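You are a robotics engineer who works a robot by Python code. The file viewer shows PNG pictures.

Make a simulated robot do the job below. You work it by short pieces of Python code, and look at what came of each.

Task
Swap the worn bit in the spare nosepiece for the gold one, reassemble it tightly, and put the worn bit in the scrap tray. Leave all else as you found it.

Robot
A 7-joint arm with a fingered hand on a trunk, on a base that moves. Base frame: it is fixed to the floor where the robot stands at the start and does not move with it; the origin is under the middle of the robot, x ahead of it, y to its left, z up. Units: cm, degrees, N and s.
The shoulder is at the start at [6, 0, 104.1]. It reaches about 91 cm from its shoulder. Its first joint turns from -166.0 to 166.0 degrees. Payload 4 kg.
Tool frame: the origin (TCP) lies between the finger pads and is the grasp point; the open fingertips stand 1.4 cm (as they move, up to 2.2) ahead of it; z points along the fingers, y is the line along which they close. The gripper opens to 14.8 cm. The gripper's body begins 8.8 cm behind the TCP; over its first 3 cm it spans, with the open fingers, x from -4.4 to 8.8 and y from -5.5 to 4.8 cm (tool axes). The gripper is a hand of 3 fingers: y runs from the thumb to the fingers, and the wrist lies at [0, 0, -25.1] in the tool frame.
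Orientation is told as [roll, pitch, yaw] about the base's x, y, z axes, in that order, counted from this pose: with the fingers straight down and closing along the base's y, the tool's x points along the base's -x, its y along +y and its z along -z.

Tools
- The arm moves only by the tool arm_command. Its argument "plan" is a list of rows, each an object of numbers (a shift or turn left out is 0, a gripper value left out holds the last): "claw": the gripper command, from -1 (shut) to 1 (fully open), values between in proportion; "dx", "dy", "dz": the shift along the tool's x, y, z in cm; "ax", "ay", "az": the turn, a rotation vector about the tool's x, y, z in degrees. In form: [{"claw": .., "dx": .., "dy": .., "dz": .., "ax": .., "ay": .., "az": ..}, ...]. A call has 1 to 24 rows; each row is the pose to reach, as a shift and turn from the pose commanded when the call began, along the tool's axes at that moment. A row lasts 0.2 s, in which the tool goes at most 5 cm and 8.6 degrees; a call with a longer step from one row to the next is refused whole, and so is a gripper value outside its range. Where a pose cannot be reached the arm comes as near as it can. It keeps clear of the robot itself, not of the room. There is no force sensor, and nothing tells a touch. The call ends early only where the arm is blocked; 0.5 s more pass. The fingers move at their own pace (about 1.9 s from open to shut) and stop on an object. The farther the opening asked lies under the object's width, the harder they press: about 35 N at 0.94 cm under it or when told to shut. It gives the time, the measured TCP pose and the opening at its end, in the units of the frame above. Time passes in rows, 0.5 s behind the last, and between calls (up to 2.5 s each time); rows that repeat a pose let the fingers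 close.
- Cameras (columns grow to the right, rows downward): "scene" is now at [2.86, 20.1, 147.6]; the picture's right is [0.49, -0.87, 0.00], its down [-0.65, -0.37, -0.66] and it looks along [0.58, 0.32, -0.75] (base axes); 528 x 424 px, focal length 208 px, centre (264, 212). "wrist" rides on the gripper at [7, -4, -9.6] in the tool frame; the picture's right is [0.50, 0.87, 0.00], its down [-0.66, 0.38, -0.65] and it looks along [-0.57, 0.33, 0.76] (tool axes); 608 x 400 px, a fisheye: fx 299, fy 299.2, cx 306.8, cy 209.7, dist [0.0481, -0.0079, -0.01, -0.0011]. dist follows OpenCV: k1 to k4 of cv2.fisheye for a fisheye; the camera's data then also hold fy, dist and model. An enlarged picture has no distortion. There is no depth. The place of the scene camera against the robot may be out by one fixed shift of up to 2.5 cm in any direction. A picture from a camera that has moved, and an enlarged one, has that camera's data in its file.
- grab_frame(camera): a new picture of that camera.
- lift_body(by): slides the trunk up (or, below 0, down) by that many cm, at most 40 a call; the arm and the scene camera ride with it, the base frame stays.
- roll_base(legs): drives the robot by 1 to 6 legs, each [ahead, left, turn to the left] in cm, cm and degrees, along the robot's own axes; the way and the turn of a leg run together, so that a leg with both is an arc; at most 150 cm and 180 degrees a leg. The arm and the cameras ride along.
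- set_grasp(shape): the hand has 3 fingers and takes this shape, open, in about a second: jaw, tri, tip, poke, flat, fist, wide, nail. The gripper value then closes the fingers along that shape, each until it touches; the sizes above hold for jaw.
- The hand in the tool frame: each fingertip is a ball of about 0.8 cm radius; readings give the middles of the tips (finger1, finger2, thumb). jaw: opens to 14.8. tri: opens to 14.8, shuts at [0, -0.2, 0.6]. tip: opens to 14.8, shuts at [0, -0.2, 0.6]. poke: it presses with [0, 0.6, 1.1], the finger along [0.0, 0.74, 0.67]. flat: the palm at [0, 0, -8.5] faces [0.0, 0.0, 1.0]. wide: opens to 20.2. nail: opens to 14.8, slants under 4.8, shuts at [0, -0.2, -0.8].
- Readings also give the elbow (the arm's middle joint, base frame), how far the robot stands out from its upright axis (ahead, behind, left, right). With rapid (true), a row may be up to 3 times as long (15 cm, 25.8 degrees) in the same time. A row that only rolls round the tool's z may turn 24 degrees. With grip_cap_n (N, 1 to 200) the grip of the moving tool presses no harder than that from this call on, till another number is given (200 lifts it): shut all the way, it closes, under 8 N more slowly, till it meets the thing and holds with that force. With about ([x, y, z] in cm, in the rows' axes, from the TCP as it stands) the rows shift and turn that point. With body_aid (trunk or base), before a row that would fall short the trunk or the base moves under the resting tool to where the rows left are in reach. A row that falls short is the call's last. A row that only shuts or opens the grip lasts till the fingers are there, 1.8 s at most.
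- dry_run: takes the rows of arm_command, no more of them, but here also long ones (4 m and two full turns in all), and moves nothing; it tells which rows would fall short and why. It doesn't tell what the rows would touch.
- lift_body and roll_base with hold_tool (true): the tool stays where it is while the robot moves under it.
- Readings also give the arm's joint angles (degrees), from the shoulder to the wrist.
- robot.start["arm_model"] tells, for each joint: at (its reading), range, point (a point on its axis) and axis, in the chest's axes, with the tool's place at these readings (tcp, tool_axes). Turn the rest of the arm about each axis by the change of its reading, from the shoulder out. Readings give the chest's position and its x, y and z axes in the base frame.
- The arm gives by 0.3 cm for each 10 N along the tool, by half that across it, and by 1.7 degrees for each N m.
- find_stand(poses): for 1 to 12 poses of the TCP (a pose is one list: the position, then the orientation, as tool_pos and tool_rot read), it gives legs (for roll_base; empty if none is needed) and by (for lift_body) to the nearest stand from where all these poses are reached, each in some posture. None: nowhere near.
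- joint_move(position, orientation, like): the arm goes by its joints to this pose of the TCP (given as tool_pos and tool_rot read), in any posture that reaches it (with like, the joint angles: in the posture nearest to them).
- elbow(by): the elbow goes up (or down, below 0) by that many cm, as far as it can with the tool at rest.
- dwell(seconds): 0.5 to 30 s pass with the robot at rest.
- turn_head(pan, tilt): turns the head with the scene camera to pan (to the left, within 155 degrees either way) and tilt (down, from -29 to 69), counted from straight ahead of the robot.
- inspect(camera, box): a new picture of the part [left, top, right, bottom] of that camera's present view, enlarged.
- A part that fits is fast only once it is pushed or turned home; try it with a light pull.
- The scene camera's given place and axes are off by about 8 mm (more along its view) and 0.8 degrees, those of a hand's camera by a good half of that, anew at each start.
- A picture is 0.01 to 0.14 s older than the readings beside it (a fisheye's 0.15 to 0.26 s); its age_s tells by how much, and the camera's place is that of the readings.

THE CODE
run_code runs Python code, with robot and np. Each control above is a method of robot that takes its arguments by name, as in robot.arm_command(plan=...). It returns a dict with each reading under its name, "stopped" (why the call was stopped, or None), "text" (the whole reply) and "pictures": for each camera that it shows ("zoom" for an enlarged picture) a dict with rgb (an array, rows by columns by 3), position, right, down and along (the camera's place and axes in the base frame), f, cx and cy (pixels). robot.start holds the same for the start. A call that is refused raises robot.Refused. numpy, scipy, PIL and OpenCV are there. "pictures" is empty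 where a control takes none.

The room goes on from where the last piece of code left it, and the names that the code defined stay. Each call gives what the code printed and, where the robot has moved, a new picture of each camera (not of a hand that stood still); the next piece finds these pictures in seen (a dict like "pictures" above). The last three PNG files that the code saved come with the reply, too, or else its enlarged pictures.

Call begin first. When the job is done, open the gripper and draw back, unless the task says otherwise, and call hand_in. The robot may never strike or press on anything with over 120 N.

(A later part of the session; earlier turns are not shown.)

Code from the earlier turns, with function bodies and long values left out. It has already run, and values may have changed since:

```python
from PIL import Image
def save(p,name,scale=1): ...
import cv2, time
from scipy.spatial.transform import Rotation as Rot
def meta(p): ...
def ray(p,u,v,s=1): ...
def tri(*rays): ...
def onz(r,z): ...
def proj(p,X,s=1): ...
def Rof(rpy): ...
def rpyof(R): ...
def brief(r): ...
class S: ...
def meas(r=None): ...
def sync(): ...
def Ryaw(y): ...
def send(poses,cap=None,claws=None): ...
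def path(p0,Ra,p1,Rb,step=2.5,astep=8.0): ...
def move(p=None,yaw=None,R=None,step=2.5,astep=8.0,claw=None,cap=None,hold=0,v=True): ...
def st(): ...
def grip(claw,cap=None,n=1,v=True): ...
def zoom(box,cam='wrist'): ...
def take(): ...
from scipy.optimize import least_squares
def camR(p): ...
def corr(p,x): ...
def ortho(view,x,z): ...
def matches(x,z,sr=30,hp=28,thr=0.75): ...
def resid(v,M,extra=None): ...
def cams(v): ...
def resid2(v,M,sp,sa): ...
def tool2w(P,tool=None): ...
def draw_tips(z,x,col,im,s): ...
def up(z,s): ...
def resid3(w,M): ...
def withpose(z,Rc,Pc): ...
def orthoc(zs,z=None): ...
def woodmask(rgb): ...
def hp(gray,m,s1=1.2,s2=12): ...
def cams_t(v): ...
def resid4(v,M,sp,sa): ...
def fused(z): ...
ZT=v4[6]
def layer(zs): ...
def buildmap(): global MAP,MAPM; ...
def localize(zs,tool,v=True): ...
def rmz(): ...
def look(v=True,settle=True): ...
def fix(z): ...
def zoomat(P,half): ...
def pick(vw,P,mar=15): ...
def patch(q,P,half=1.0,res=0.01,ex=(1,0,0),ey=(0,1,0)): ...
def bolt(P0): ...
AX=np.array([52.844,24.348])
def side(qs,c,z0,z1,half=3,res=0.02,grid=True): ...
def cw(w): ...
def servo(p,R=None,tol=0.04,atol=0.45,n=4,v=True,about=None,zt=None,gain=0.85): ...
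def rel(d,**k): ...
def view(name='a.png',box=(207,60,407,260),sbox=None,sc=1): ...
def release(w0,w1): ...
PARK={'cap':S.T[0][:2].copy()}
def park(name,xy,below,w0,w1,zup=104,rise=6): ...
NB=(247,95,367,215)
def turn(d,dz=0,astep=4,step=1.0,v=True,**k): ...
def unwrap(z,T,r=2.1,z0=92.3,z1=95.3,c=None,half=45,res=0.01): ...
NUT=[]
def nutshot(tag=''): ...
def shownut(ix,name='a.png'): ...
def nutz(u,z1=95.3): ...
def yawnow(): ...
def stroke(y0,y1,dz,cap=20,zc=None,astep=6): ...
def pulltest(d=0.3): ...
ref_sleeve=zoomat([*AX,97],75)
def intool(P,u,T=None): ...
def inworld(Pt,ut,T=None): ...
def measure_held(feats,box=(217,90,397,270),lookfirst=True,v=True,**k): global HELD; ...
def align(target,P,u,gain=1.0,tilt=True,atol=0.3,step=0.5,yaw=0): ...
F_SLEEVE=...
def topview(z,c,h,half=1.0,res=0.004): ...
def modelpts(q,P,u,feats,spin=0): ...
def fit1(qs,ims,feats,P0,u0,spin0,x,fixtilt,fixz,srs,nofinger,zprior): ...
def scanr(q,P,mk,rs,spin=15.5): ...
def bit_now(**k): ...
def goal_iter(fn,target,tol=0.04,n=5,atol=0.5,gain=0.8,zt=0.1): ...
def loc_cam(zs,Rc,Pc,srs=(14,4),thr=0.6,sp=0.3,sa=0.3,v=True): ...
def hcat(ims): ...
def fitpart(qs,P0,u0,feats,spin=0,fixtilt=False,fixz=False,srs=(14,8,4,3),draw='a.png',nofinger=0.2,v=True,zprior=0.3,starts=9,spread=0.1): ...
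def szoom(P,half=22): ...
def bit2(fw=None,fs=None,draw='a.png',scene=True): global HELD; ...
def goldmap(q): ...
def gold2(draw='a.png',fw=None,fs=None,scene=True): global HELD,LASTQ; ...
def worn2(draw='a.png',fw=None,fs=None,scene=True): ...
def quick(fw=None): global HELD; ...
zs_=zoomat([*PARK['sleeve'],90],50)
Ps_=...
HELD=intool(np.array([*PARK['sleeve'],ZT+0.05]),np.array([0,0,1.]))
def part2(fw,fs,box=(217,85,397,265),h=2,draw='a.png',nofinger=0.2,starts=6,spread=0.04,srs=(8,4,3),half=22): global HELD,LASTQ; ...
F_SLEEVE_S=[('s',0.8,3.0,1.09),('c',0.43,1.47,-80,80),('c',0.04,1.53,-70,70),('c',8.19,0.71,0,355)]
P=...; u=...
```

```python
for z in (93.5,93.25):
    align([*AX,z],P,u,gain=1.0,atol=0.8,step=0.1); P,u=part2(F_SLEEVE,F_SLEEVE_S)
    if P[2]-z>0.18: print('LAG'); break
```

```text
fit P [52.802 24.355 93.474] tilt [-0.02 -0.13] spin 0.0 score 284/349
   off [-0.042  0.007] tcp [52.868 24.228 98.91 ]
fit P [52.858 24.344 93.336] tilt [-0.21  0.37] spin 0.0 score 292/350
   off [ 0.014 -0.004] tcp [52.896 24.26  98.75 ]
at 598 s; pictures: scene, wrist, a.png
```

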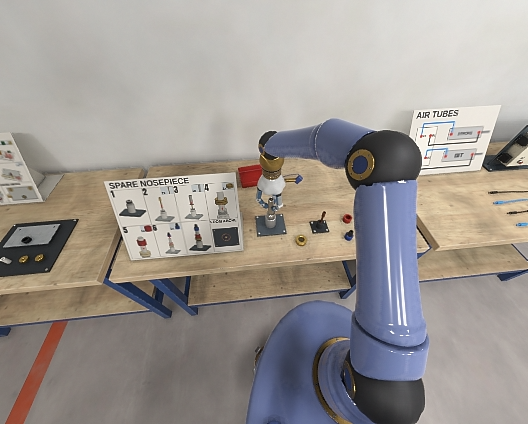

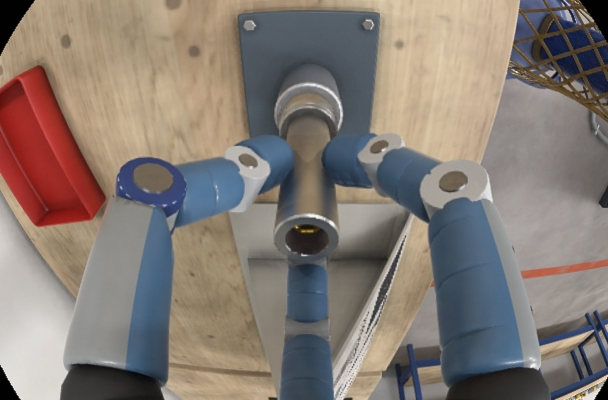

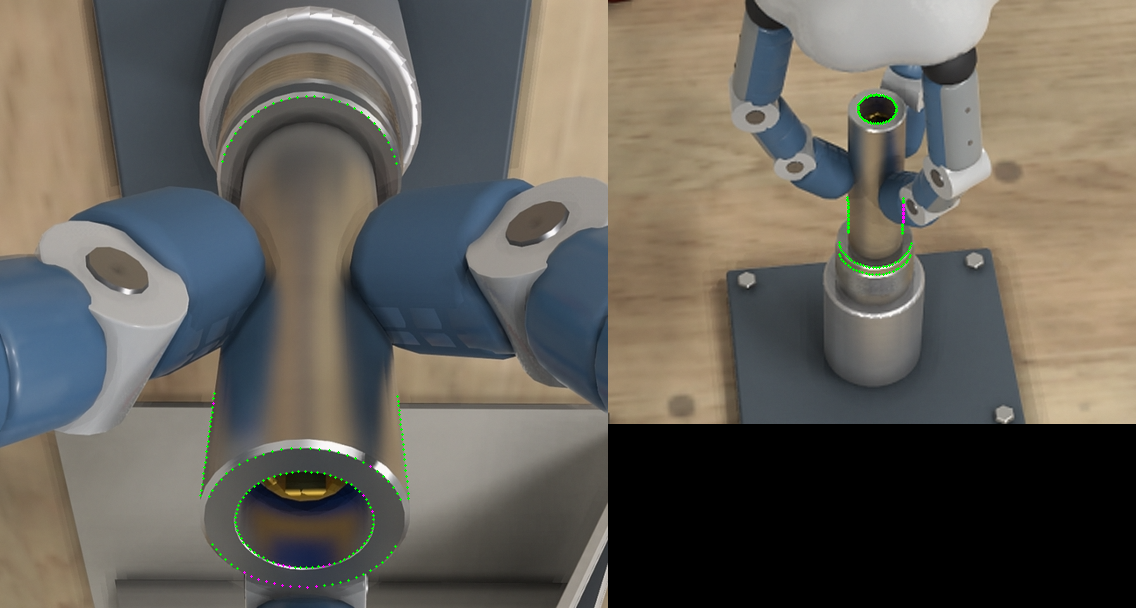

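```python
release(1.8,4.6); rel([0,0,7.5],step=0.8,v=False); move([46,14,106],yaw=15,v=False); grip(cw(6.0),n=1,v=False); move([46,14,100],yaw=15,v=False); look()
zg=zoomat([*AX,97],75)
im,ex,D=side([zg],AX,90,103,half=2.0,res=0.016); im0,_,_=side([ref_sleeve],AX,90,103,half=2.0,res=0.016); Image.fromarray(hcat([im0,im])).save('b.png')
move([*PARK['nut'],92],yaw=15,v=False); look(); zn=zoomat([*PARK['nut'],86],45); rmz()
F_NUT=[('c',1.76,1.26,0,355),('c',1.76,2.0,-70,70),('c',1.72,2.06,110,250),('c',0.04,2.08,-40,40)]
Pn,un=fitpart(zn,[*PARK['nut'],ZT],[0,0,1.],F_NUT,fixtilt=True,zprior=0.02,spread=0.05)
```

```text
t 600.5 pos [52.73 24.41 98.76] rot [-0.6, 0.3, 75.1] err [-0.155  0.093  0.057] [ 0.17 -0.09  0.08] w 4.6 q7 -122.0
loc n 376 med 0.0023 pos [ 45.998  14.011 100.042] rpy [-0.04  0.17 14.79] vs reading [0.025 0.02  0.12 ]
loc n 343 med 0.0031 pos [47.14  11.46  92.018] rpy [-0.04  0.18 14.81] vs reading [ 0.022 -0.046  0.121]
fit P [47.088 11.404 85.249] tilt [-0. -0.] spin 0.0 score 101/127
at 609 s; pictures: scene, wrist, b.png, a.png
```

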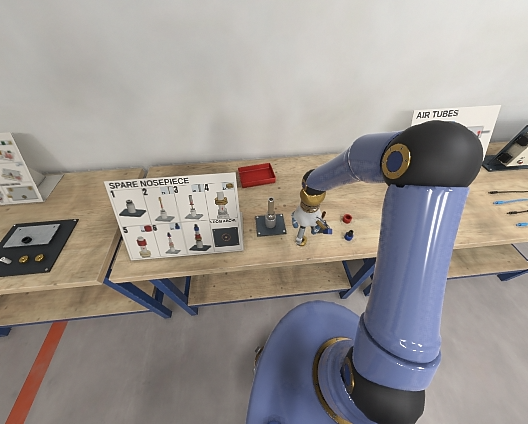

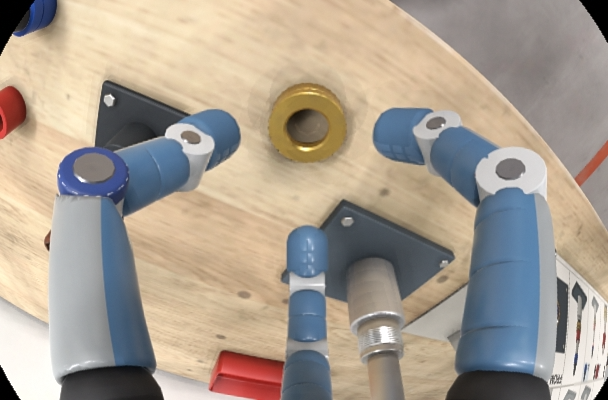

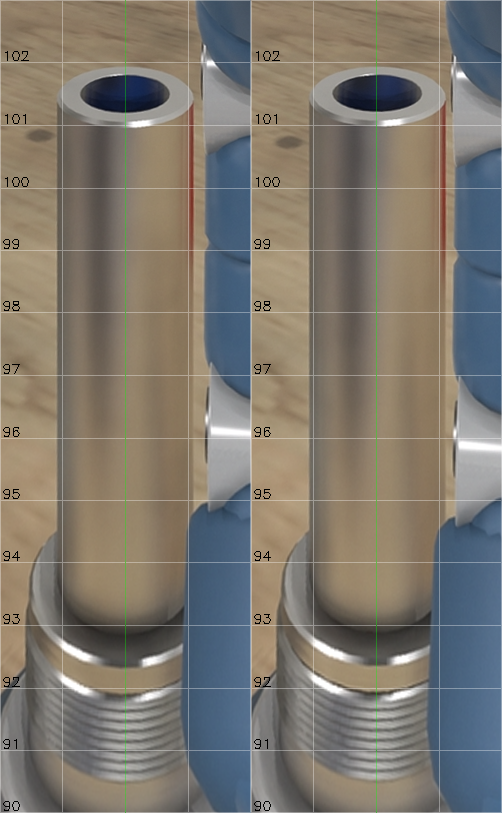

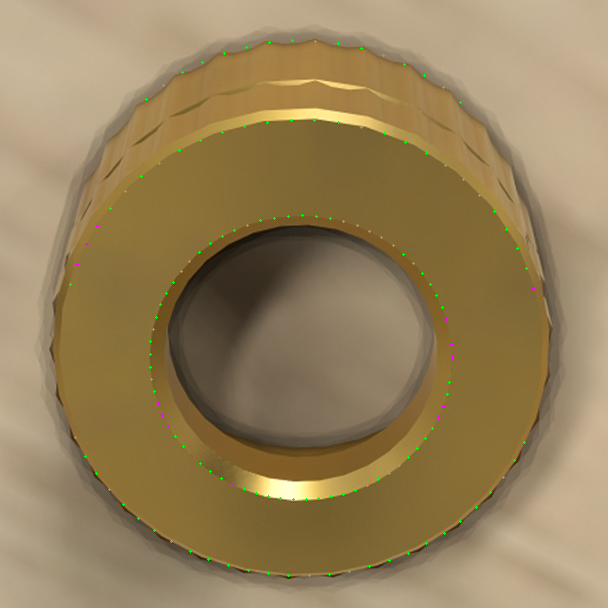

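```python
def refine_model(qs,P,mk,p0,srs=(6,4,3),fts=None):
    """P z fixed, upright; fit xy and params"""
    x=np.concatenate([P[:2],p0]); ims=[cv2.GaussianBlur(q['rgb'].astype(np.float32),(0,0),0.8) for q in qs]; U=np.array([0,0,1.])
    for sr in srs:
        obs=[]
        for q,im in zip(qs,ims):
            _,_,_,o,_=fit1([q],[im],[mk(x[2:])],np.array([x[0],x[1],P[2]]),U,0,np.zeros(6),True,True,(sr,),False,0.3); obs.append(o[0])
        def f(x):
            out=[]
            for q,(o,nn,ok) in zip(qs,obs):
                W,_=modelpts(q,np.array([x[0],x[1],P[2]]),U,mk(x[2:])); e=np.sum((proj(q,W)-o)*nn,1)[ok]/0.7; out.append(np.sign(e)*np.sqrt(2*np.log1p(e*e/2)))
            return np.concatenate(out+[(x[2:]-p0)/0.05])
        so=least_squares(f,x); x=so.x
    print(x,np.mean(np.exp(-so.fun**2/2)),np.sqrt(np.diag(np.linalg.inv(so.jac.T@so.jac))))
    return x
mkn=lambda p:[('c',p[0],p[1],0,355),('c',p[0],p[2],-70,70),('c',p[0]-0.05,p[3],110,250),('c',0.04,p[4],-40,40)]
zprev=fix(zoom((1,1,3,3))) if False else None
sn=szoom([*PARK['nut'],86],14); rmz()
x=refine_model([zn,sn],np.array([47.12,11.44,ZT]),mkn,np.array([1.78,1.27,2.02,2.08,2.1]))
F_NUT=mkn(x[2:]); PARK['nut']=x[:2]
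Pn,un=fitpart([zn,sn],[*PARK['nut'],ZT],[0,0,1.],F_NUT,spread=0.02,starts=3,srs=(4,3))
```

```text
[47.115 11.43   1.811  1.266  2.019  2.073  2.08 ] 0.7783894552729118 [0.003 0.003 0.008 0.001 0.002 0.002 0.004]
fit P [47.113 11.428 85.126] tilt [0.03 0.04] spin 0.0 score 171/217
at 609 s; pictures: a.png
```

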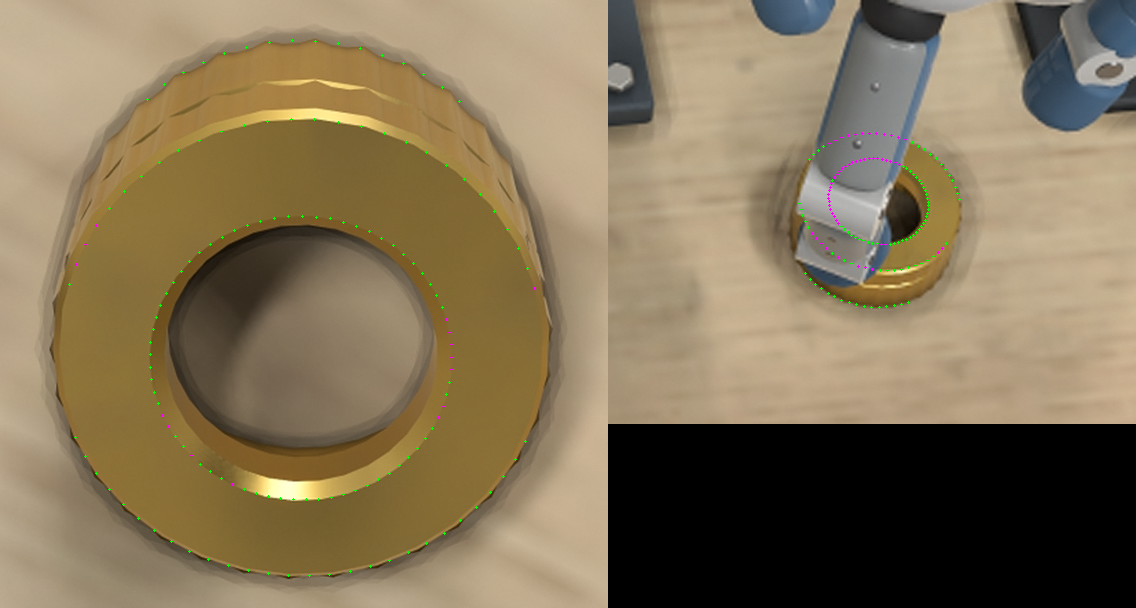

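```python
rel([0,0,87.2-S.T[0][2]],step=0.8,v=False); look(v=False); e=np.array([*PARK['nut'],86.62])-S.T[0]; rel(e,step=0.2,v=False)
servo([*PARK['nut'],86.6],Ryaw(15),tol=0.06,n=3,gain=0.7,zt=0.05)
grip(cw(4.8),n=2,v=False); grip(-1,cap=20,n=3); look(); HELD=intool(np.array([*PARK['nut'],ZT+0.05]),np.array([0,0,1.]))
rel([0,0,2],step=0.4,v=False); move([47.5,13,105.5],v=False); move([*AX,105.5],yaw=108,v=False)
NBX=(237,105,377,245)
P,u=part2(F_NUT,F_NUT,box=NBX,h=1,spread=0.08,starts=9,srs=(12,6,3),half=16); print(HELD)
```

```text
servo 0 err [ 0.035  0.074 -0.061] [ 0.03 -0.14  0.21]
  servo 1 err [ 0.037  0.064 -0.054] [ 0.06 -0.18  0.22]
  servo 2 err [-0.056 -0.052 -0.056] [ 0.08 -0.17  0.22]
  servo 3 err [ 0.011 -0.062 -0.084] [-0.1   0.06  0.22]
t 618.8 pos [47.08 11.48 86.47] rot [-0.1, 0.3, 14.9] err [-0.01   0.005  0.073] [-0.17  0.26 -0.1 ] w 3.61 q7 -74.9
  tips [[2.24, 1.24, 0.47], [-2.21, 1.32, 0.48], [0.04, -2.48, 0.49]]
loc n 113 med 0.0054 pos [47.077 11.461 86.595] rpy [-0.03  0.19 14.78] vs reading [0.003 0.007 0.153]
fit P [ 52.825  24.213 104.01 ] tilt [-0.08 -0.24] spin 0.0 score 183/250
   off [-0.019 -0.135] tcp [ 52.934  24.221 105.479]
(array([-0.023,  0.11 ,  1.47 ]), array([ 0.002,  0.001, -1.   ]))
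at 626 s; pictures: scene, wrist, a.png
```

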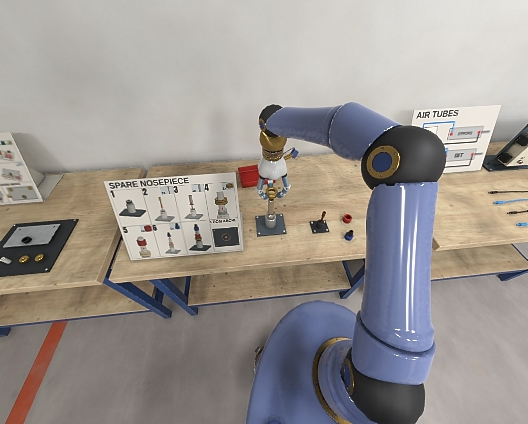

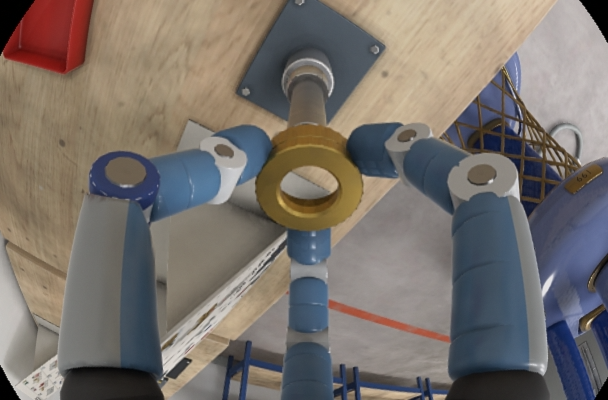

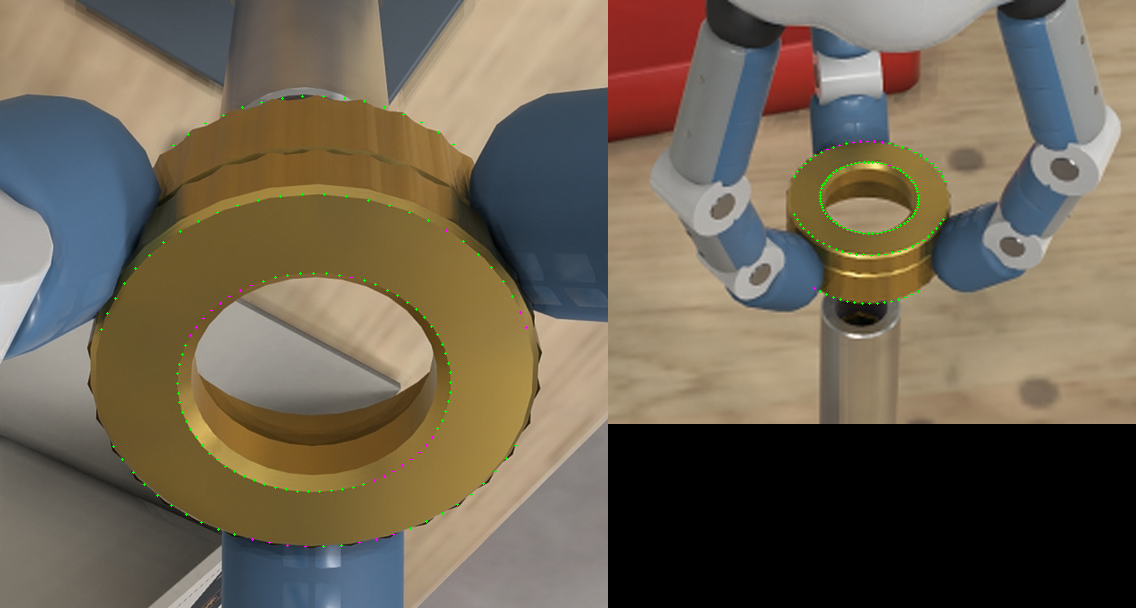

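```python
F_NUT_ON=[F_NUT[1],('c',F_NUT[0][1],F_NUT[0][2],-80,80),('c',F_NUT[2][1],F_NUT[2][2],80,125),('c',F_NUT[2][1],F_NUT[2][2],235,280),F_NUT[3]]
for z in (102.2,101.4,100.8,100.15):
    align([*AX,z],P,u,gain=0.95,atol=0.8,step=0.2); P,u=part2(F_NUT,F_NUT,box=NBX,h=1,half=16,srs=(5,3),spread=0.02)
    if P[2]-z>0.18: print('LAG'); break
```

```text
fit P [ 52.857  24.338 102.173] tilt [-0.5   0.12] spin 0.0 score 176/249
   off [ 0.013 -0.01 ] tcp [ 52.972  24.358 103.634]
fit P [ 52.829  24.342 101.528] tilt [-0.57 -0.1 ] spin 0.0 score 184/252
   off [-0.015 -0.006] tcp [ 52.938  24.381 102.987]
fit P [ 52.858  24.382 100.756] tilt [-0.87 -0.48] spin 0.0 score 199/263
   off [0.014 0.034] tcp [ 52.998  24.41  102.233]
fit P [ 52.874  24.39  100.256] tilt [-0.07  0.21] spin 0.0 score 187/258
   off [0.03  0.042] tcp [ 53.039  24.437 101.721]
at 633 s; pictures: scene, wrist, a.png
```

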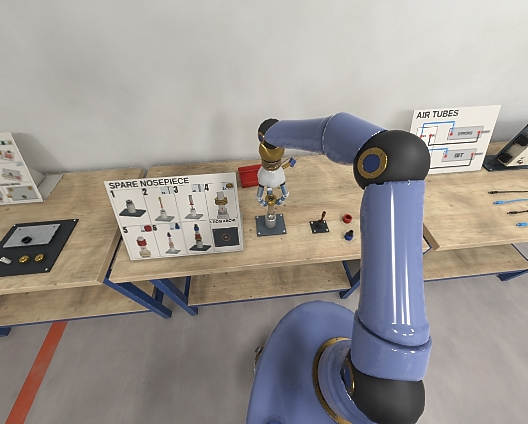

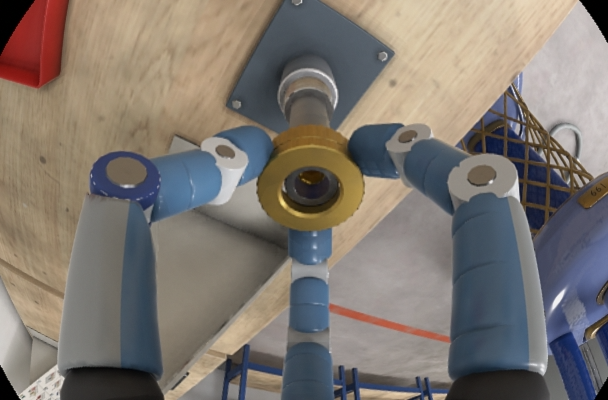

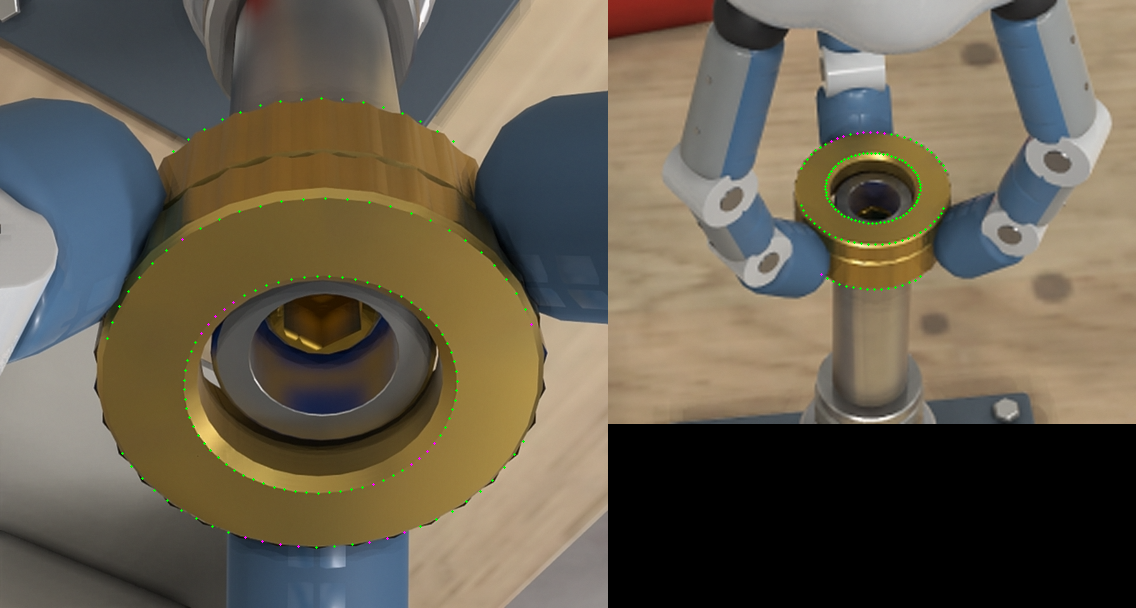

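```python
for z in (99.75,98.0,96.0,94.5,94.0):
    align([*AX,z],P,u,gain=1.0,atol=0.9,step=0.12 if z>99 else 0.3); P,u=part2(F_NUT_ON,F_NUT_ON,box=NBX,h=1,half=16,srs=(5,3),spread=0.02)
    if P[2]-z>0.2: print('LAG'); break
```

```text
fit P [52.754 24.319 99.819] tilt [ 0.28 -0.31] spin 0.0 score 115/185
   off [-0.09  -0.029] tcp [ 52.929  24.346 101.268]
fit P [52.867 24.278 97.964] tilt [ 0.32 -0.23] spin 0.0 score 129/186
   off [ 0.023 -0.07 ] tcp [53.033 24.309 99.418]
fit P [52.838 24.426 96.022] tilt [ 0.29 -0.2 ] spin 0.0 score 134/184
   off [-0.006  0.078] tcp [53.002 24.466 97.479]
fit P [52.82  24.262 94.504] tilt [-0.13  0.24] spin 0.0 score 138/185
   off [-0.024 -0.086] tcp [52.971 24.305 95.965]
fit P [52.834 24.309 94.003] tilt [ 0.22 -0.02] spin 0.0 score 138/185
   off [-0.01  -0.039] tcp [53.007 24.344 95.466]
at 643 s; pictures: scene, wrist, a.png
```

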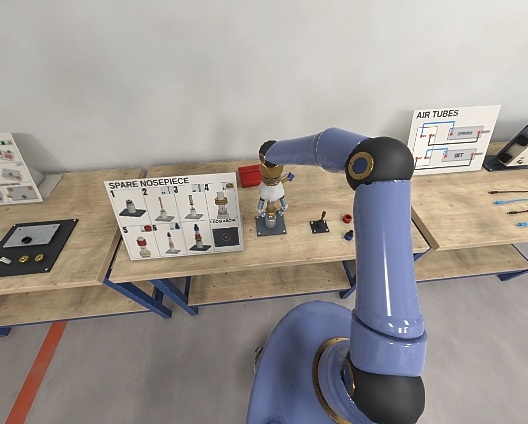

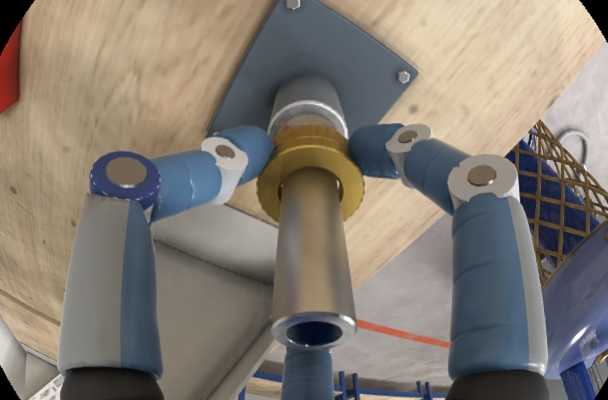

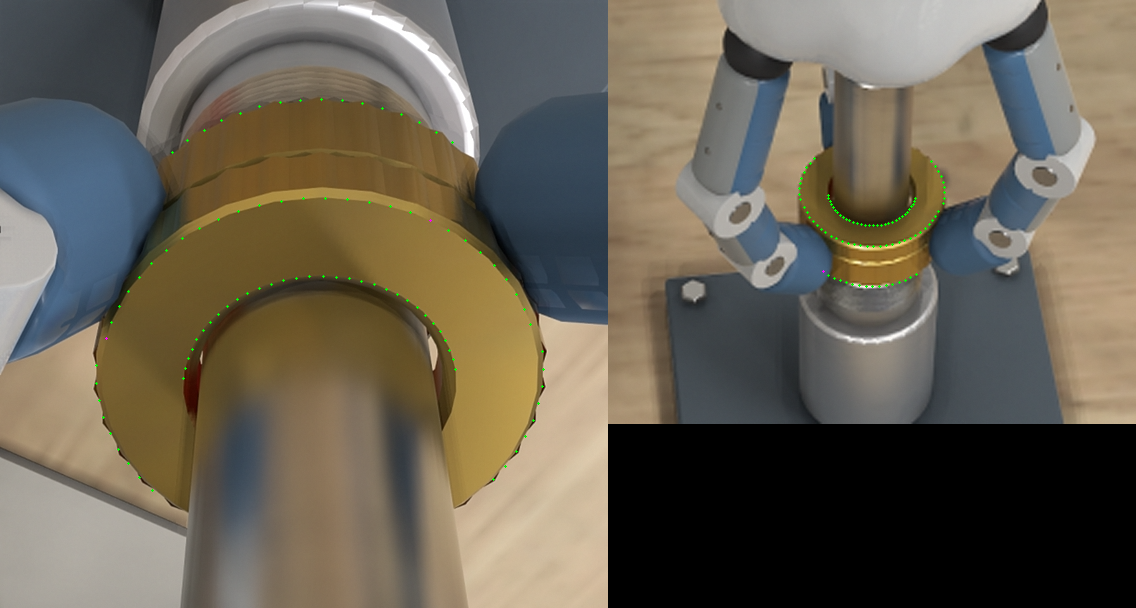

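```python
for z in (93.6,93.35,93.15):
    align([*AX,z],P,u,gain=1.0,atol=0.9,step=0.1); P,u=part2(F_NUT_ON,F_NUT_ON,box=NBX,h=1,half=16,srs=(5,3),spread=0.02)
    if P[2]-z>0.15: print('LAG'); break
st()
```

```text
fit P [52.882 24.399 93.612] tilt [0.14 0.05] spin 0.0 score 142/186
   off [0.038 0.051] tcp [53.051 24.436 95.074]
fit P [52.863 24.359 93.277] tilt [ 0.03 -0.13] spin 0.0 score 144/185
   off [0.019 0.011] tcp [53.023 24.411 94.756]
fit P [52.865 24.355 93.281] tilt [ 0.08 -0.07] spin 0.0 score 144/184
   off [0.021 0.007] tcp [53.034 24.411 94.735]
t 647.3 pos [52.92 24.55 94.67] rot [0.9, 0.4, 107.6] err [0.027 0.036 0.001] [-0.18 -0.13 -0.4 ] w 3.6 q7 -150.8
at 647 s; pictures: scene, wrist, a.png
```

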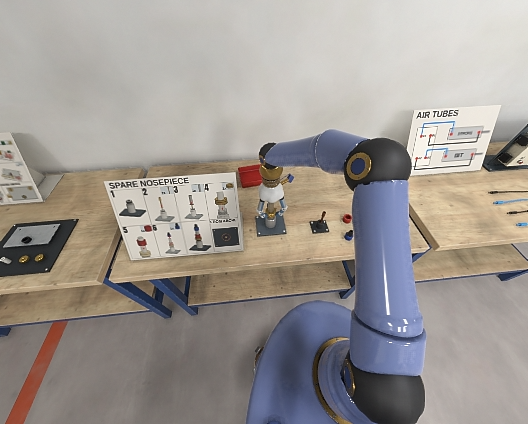

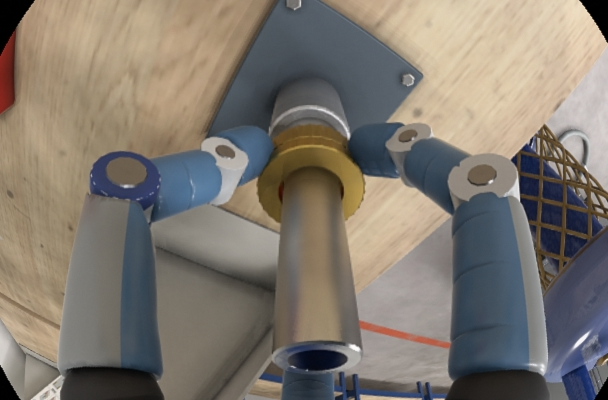

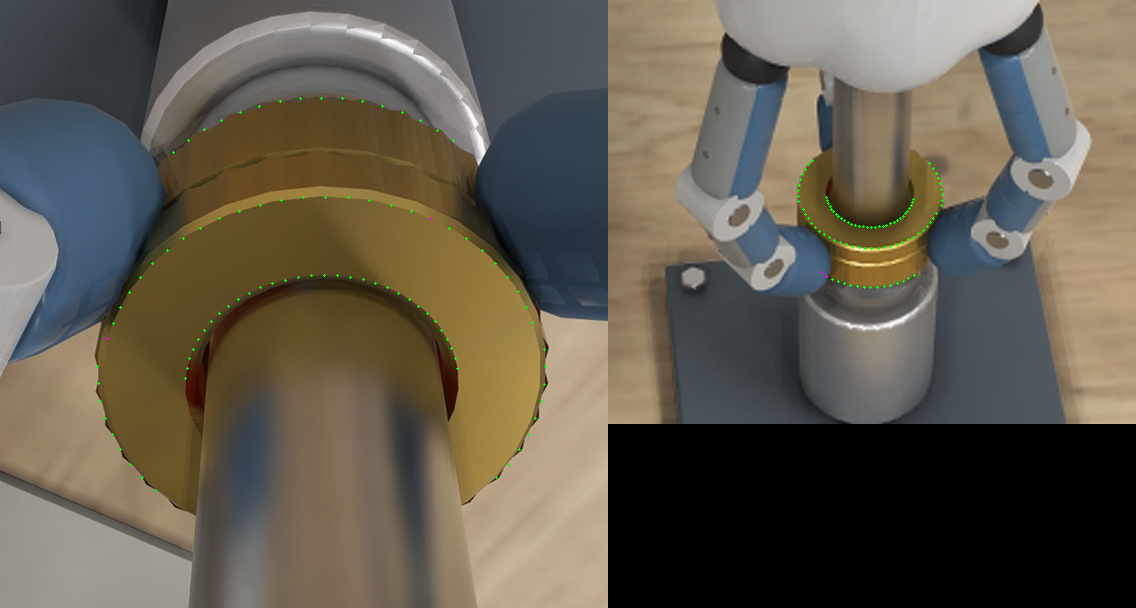

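```python
def turn_axis(d,dz=0,astep=5,c=None):
    off=np.zeros(3); off[:2]=S.T[0][:2]-(AX if c is None else c); n=int(np.ceil(abs(d)/astep)); ps=[]
    for k in range(1,n+1):
        Rz=Rot.from_euler('z',d*k/n,degrees=True).as_matrix()
        ps.append((S.p-off+Rz@off+np.array([0,0,dz*k/n]),Rz@S.R))
    return send(ps)
def nutrep(tag):
    u=nutshot(tag); z,ph=nutz(u); print('   ',tag,'z',z,'phase in hand',ph,'world',round((ph+NUT[-1][1])%11.25,2)); return z
nutrep('start')
turn_axis(-80,dz=-0.08); nutrep('80')
turn_axis(-83,dz=-0.05); nutrep('163'); SCREWED=163
rel([0,0,0.4],step=0.1,v=False); nutrep('pull'); shownut([-4,-3,-2,-1])
```

```text
loc n 73 med 0.0049 pos [53.035 24.411 94.735] rpy [  0.96   0.36 107.72] vs reading [ 0.062 -0.105  0.091]
    start z 93.369 phase in hand 10.08 world 3.47
loc n 109 med 0.0031 pos [52.91  24.126 94.697] rpy [ 1.04  0.08 28.05] vs reading [ 0.003 -0.096  0.141]
    80 z 93.354 phase in hand 8.77 world 1.09
loc n 381 med 0.0029 pos [52.673 24.307 94.657] rpy [  0.82  -0.08 -55.2 ] vs reading [ 0.021 -0.072  0.032]
    163 z 93.321 phase in hand 10.58 world 8.79
loc n 380 med 0.0026 pos [52.682 24.299 94.726] rpy [  0.78  -0.03 -55.05] vs reading [-0.074 -0.09   0.147]
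    pull z 93.324 phase in hand 10.44 world 8.82
at 658 s; pictures: scene, wrist, a.png
```

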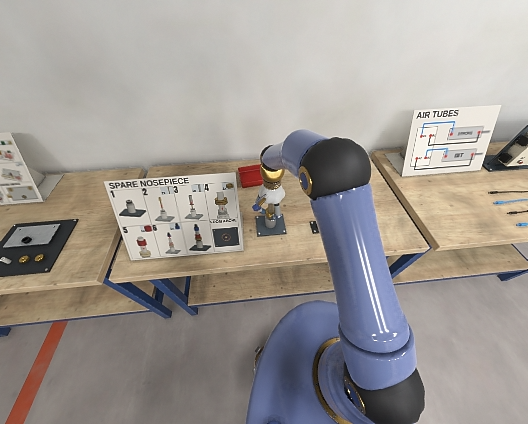

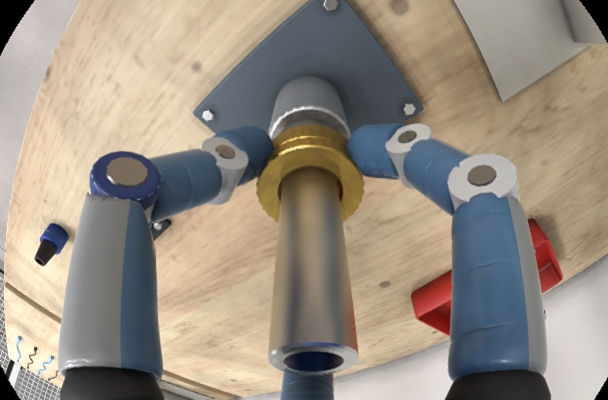

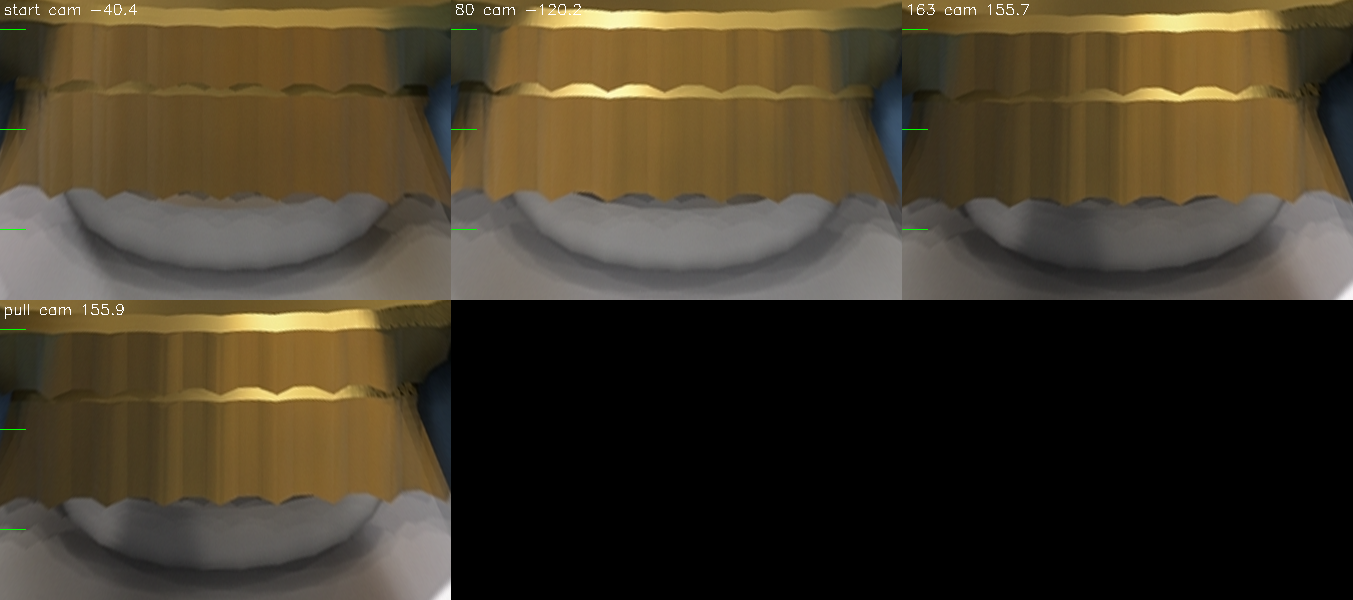

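```python
rel([0,0,-0.3],step=0.1,v=False); release(4.0,5.6); move([*(S.p[:2]+AX-S.T[0][:2]),S.p[2]],yaw=-55,v=False)
def tighten(deg,cap=20,y0=110,astep=6):
    global SCREWED
    if S.claw<-0.9: release(4.2,5.6)
    turn(y0-yawnow(),astep=8,v=False)
    zc=94.15+(NZ-92.80)
    look(v=False); e=np.array([*AX,zc])-S.T[0]
    if np.linalg.norm(e[:2])>0.08 or abs(e[2])>0.08: servo([*AX,zc],tol=0.07,zt=0.08,n=2,v=False,gain=0.7)
    grip(cw(4.8),n=1,v=False); grip(-1,cap=cap,n=3,v=False); nutrep('grip')
    turn(-deg,dz=-deg/360*0.15,astep=astep,v=False); SCREWED+=deg
    return nutrep('%d'%SCREWED)
NZ=93.321
for k in range(4):
    NZ=tighten(165)
shownut([-3,-2,-1])
```

```text
t 660.8 pos [52.57 24.38 94.56] rot [0.9, 0.1, -55.2] err [ 0.051 -0.023 -0.079] [-0.11  0.01 -0.2 ] w 5.43 q7 -10.0
loc n 74 med 0.0054 pos [52.818 24.344 94.598] rpy [ -0.12   0.07 109.97] vs reading [ 0.063 -0.086  0.167]
    grip z 93.304 phase in hand 4.06 world 7.87
loc n 378 med 0.003 pos [52.838 24.355 94.532] rpy [  0.09  -0.17 -55.16] vs reading [-0.042 -0.151  0.107]
    328 z 93.261 phase in hand 2.95 world 10.61
t 678.4 pos [52.76 24.34 94.61] rot [0.2, -0.2, -55.0] err [ 0.079 -0.112  0.04 ] [-0.05 -0.28  0.  ] w 5.6 q7 -10.1
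loc n 71 med 0.0046 pos [52.821 24.357 94.58 ] rpy [ -0.12   0.3  109.73] vs reading [ 0.085 -0.095  0.086]
    grip z 93.246 phase in hand 7.71 world 0.28
loc n 376 med 0.0029 pos [52.843 24.367 94.505] rpy [ -0.03  -0.25 -55.4 ] vs reading [-0.084 -0.04   0.168]
    493 z 93.192 phase in hand 8.58 world 4.44
t 697.2 pos [52.71 24.4  94.41] rot [-0.1, -0.2, -55.3] err [ 0.029 -0.052 -0.091] [-0.22 -0.03 -0.3 ] w 5.65 q7 -9.6
loc n 73 med 0.0063 pos [52.857 24.363 94.441] rpy [ -0.15   0.3  109.96] vs reading [ 0.085 -0.118  0.11 ]
    grip z 93.168 phase in hand 10.35 world 3.35
loc n 373 med 0.0029 pos [52.867 24.359 94.404] rpy [ -0.13   0.11 -55.25] vs reading [ 0.016 -0.174  0.111]
    658 z 93.124 phase in hand 9.41 world 5.52
t 717.0 pos [52.86 24.47 94.29] rot [-0.2, 0.1, -55.3] err [ 0.114  0.016 -0.142] [-0.03  0.22 -0.3 ] w 5.57 q7 -10.2
loc n 73 med 0.0059 pos [52.866 24.367 94.443] rpy [  0.07   0.45 109.74] vs reading [ 0.077 -0.154  0.089]
    grip z 93.1 phase in hand 1.83 world 6.3
loc n 378 med 0.0029 pos [52.821 24.349 94.346] rpy [ -0.26  -0.27 -55.21] vs reading [ 0.016 -0.116 -0.011]
    823 z 93.057 phase in hand 3.7 world 10.92
at 732 s; pictures: scene, wrist, a.png
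```

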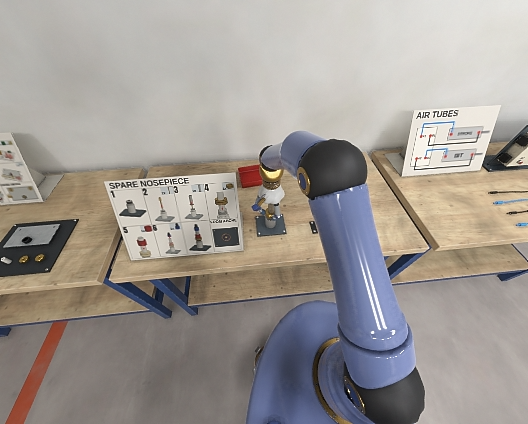

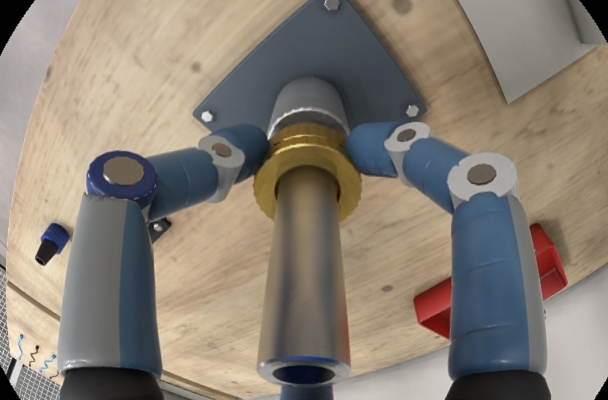

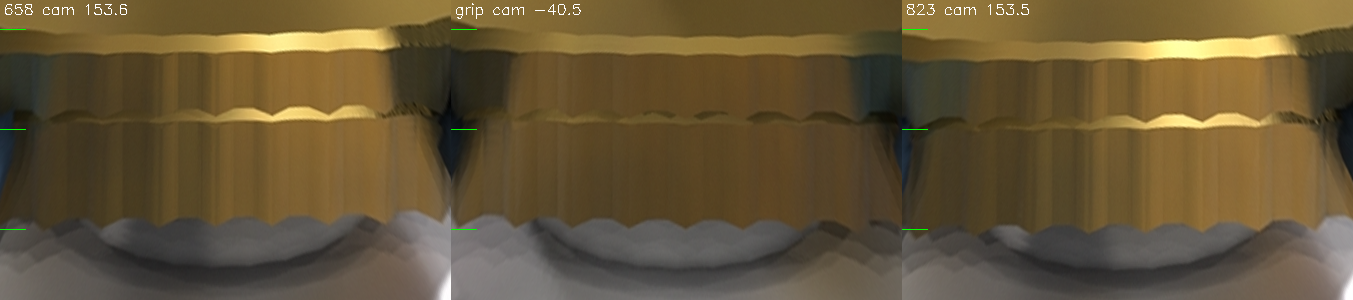

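```python
for k in range(3):
    NZ=tighten(165)
shownut([-3,-2,-1])
```

```text
t 734.3 pos [52.77 24.48 94.33] rot [-0.2, -0.3, -55.2] err [ 0.024  0.026 -0.033] [-0.36 -0.01 -0.2 ] w 5.65 q7 -9.0
loc n 71 med 0.006 pos [52.866 24.371 94.282] rpy [ -0.12   0.36 109.88] vs reading [-0.014 -0.131  0.162]
    grip z 93.033 phase in hand 6.15 world 10.49
loc n 373 med 0.0028 pos [52.862 24.327 94.282] rpy [  0.18  -0.02 -55.28] vs reading [ 0.059 -0.079  0.09 ]
    988 z 92.988 phase in hand 5.14 world 1.76
t 752.3 pos [52.89 24.25 94.3 ] rot [0.3, -0.1, -55.4] err [ 0.144 -0.204  0.006] [ 0.09 -0.3  -0.4 ] w 5.6 q7 -9.5
loc n 72 med 0.0059 pos [52.935 24.366 94.265] rpy [ -0.18   0.3  109.6 ] vs reading [ 0.115 -0.172  0.084]
    grip z 92.963 phase in hand 9.59 world 2.64
loc n 372 med 0.0029 pos [52.828 24.353 94.216] rpy [ -0.4   -0.19 -55.2 ] vs reading [ 0.031 -0.09   0.119]
    1153 z 92.916 phase in hand 11.09 world 6.9
t 769.7 pos [52.73 24.58 94.19] rot [-0.3, -0.1, -55.3] err [-0.016  0.126 -0.035] [-0.25  0.19 -0.3 ] w 5.57 q7 -9.3
loc n 70 med 0.0062 pos [52.857 24.41  94.156] rpy [  0.21   0.25 109.91] vs reading [ 0.137 -0.127  0.1  ]
    grip z 92.888 phase in hand 1.26 world 6.16
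loc n 370 med 0.003 pos [52.869 24.341 94.129] rpy [ -0.09  -0.04 -55.11] vs reading [-0.004 -0.082  0.139]
    1318 z 92.847 phase in hand 0.52 world 8.1
at 786 s; pictures: scene, wrist, a.png
```

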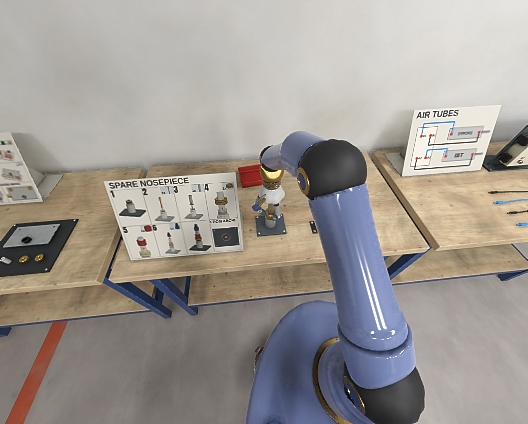

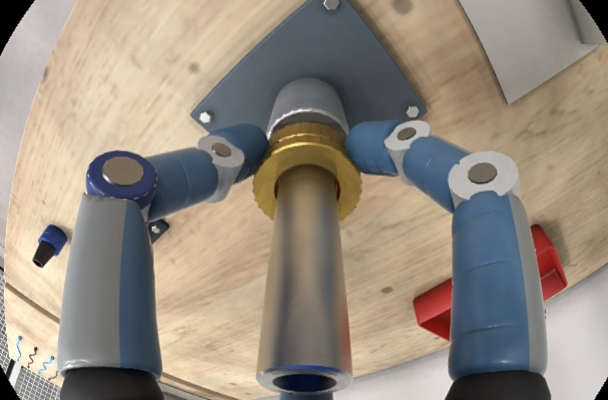

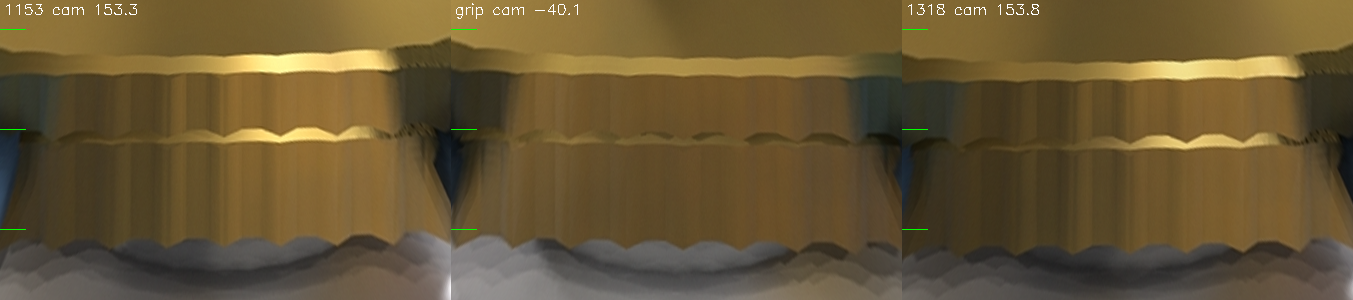

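```python
NZ=tighten(80,cap=35,y0=100,astep=4)
log=[]
def stepturn(d):
    global SCREWED
    turn(-d,dz=-d/360*0.15,astep=2,v=False); SCREWED+=d
    look(v=False); z=zoom(NB); rmz(); u,a=unwrap(z,S.T); NUT.append((u,a,str(SCREWED),z,S.T)); zz,ph=nutz(u)
    lag=(rpyof(S.T[1])[2]-yawnow()+180)%360-180
    print(SCREWED,'z',zz,'hand phase',ph,'world',round((ph+a)%11.25,2),'yaw lag %.2f'%lag,'tips',np.round(np.degrees([np.arctan2(t[1],t[0]) for t in S.last['fingertips']]),0)); return ph
ph0=nutz(NUT[-1][0])[1]; tot=0; prev=ph0
for k in range(14):
    ph=stepturn(4); d=(ph-prev+5.625)%11.25-5.625; tot+=d; prev=ph
    if tot>3.5: print('slip',tot); break
shownut([-3,-2,-1])
```

```text
t 788.6 pos [52.66 24.39 94.11] rot [0.0, -0.1, -55.3] err [-0.086 -0.064 -0.047] [-0.08 -0.06 -0.3 ] w 5.56 q7 -9.7
loc n 81 med 0.0045 pos [52.918 24.343 94.088] rpy [-0.06  0.21 99.8 ] vs reading [ 0.036 -0.108  0.084]
    grip z 92.826 phase in hand 3.4 world 9.07
loc n 112 med 0.0031 pos [52.829 24.291 94.054] rpy [ 0.    0.16 19.85] vs reading [-0.017 -0.17   0.06 ]
    1398 z 92.831 phase in hand 2.45 world 6.73
1402 z 92.834 hand phase 2.43 world 2.66 yaw lag -0.16 tips [ 32. 149. -91.]
1406 z 92.838 hand phase 2.68 world 9.45 yaw lag -0.52 tips [ 32. 149. -91.]
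1410 z 92.829 hand phase 2.82 world 6.25 yaw lag -0.09 tips [ 32. 147. -91.]
1414 z 92.828 hand phase 3.01 world 2.25 yaw lag -0.06 tips [ 31. 148. -91.]
1418 z 92.83 hand phase 3.08 world 9.42 yaw lag -0.12 tips [ 31. 148. -91.]
1422 z 92.829 hand phase 3.09 world 5.11 yaw lag -0.21 tips [ 31. 148. -91.]
1426 z 92.819 hand phase 2.66 world 0.5 yaw lag -0.16 tips [ 31. 151. -91.]
1430 z 92.82 hand phase 2.33 world 7.51 yaw lag -0.16 tips [ 31. 151. -91.]
1434 z 92.821 hand phase 3.51 world 4.92 yaw lag -0.12 tips [ 29. 147. -91.]
1438 z 92.814 hand phase 3.38 world 0.77 yaw lag -0.03 tips [ 29. 151. -90.]
1442 z 92.813 hand phase 3.41 world 8.05 yaw lag 0.04 tips [ 29. 151. -90.]
1446 z 92.809 hand phase 3.66 world 4.27 yaw lag 0.19 tips [ 29. 151. -90.]
1450 z 92.807 hand phase 3.88 world 0.19 yaw lag -0.10 tips [ 28. 150. -90.]
1454 z 92.802 hand phase 3.96 world 7.81 yaw lag 0.14 tips [ 28. 150. -90.]
at 819 s; pictures: scene, wrist, a.png
```

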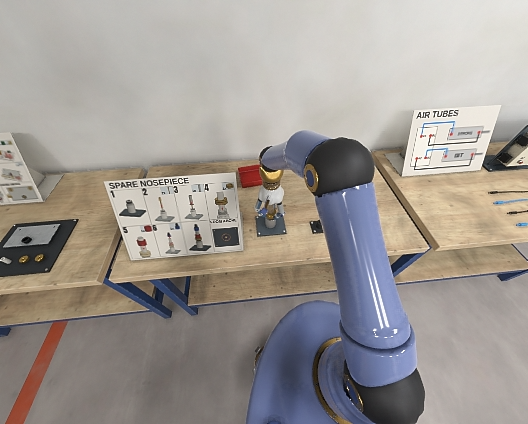

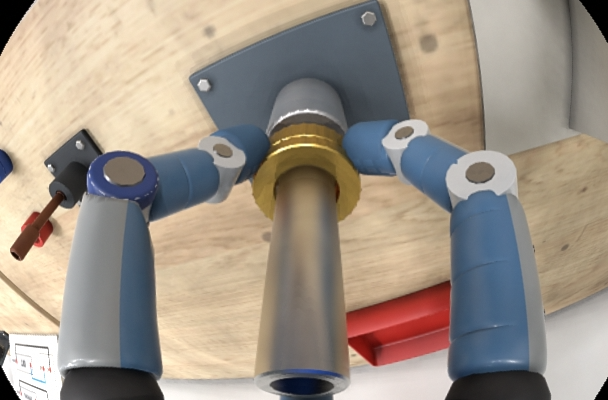

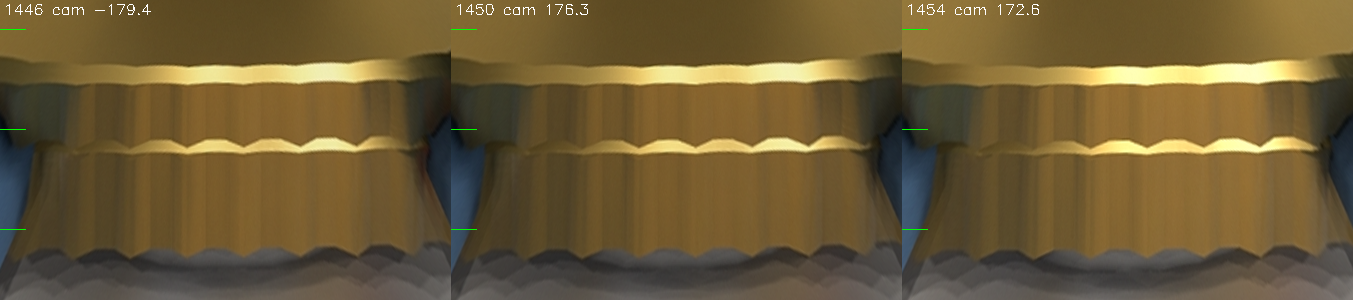

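```python
tot=0
for k in range(5):
    ph=stepturn(4); d=(ph-prev+5.625)%11.25-5.625; tot+=d; prev=ph
    if tot>4: print('slip',tot); break
print(yawnow()); shownut([-3,-2,-1])
```

```text
1458 z 92.796 hand phase 3.11 world 2.44 yaw lag -0.08 tips [ 28. 152. -90.]
1462 z 92.796 hand phase 3.23 world 9.89 yaw lag -0.05 tips [ 28. 152. -90.]
1466 z 92.795 hand phase 4.39 world 7.33 yaw lag 0.22 tips [ 29. 152. -90.]
1470 z 92.791 hand phase 4.58 world 3.74 yaw lag 0.22 tips [ 29. 145. -90.]
1474 z 92.787 hand phase 4.11 world 10.28 yaw lag 0.21 tips [ 29. 153. -90.]
-56.000000000000185
at 825 s; pictures: scene, wrist, a.png
```

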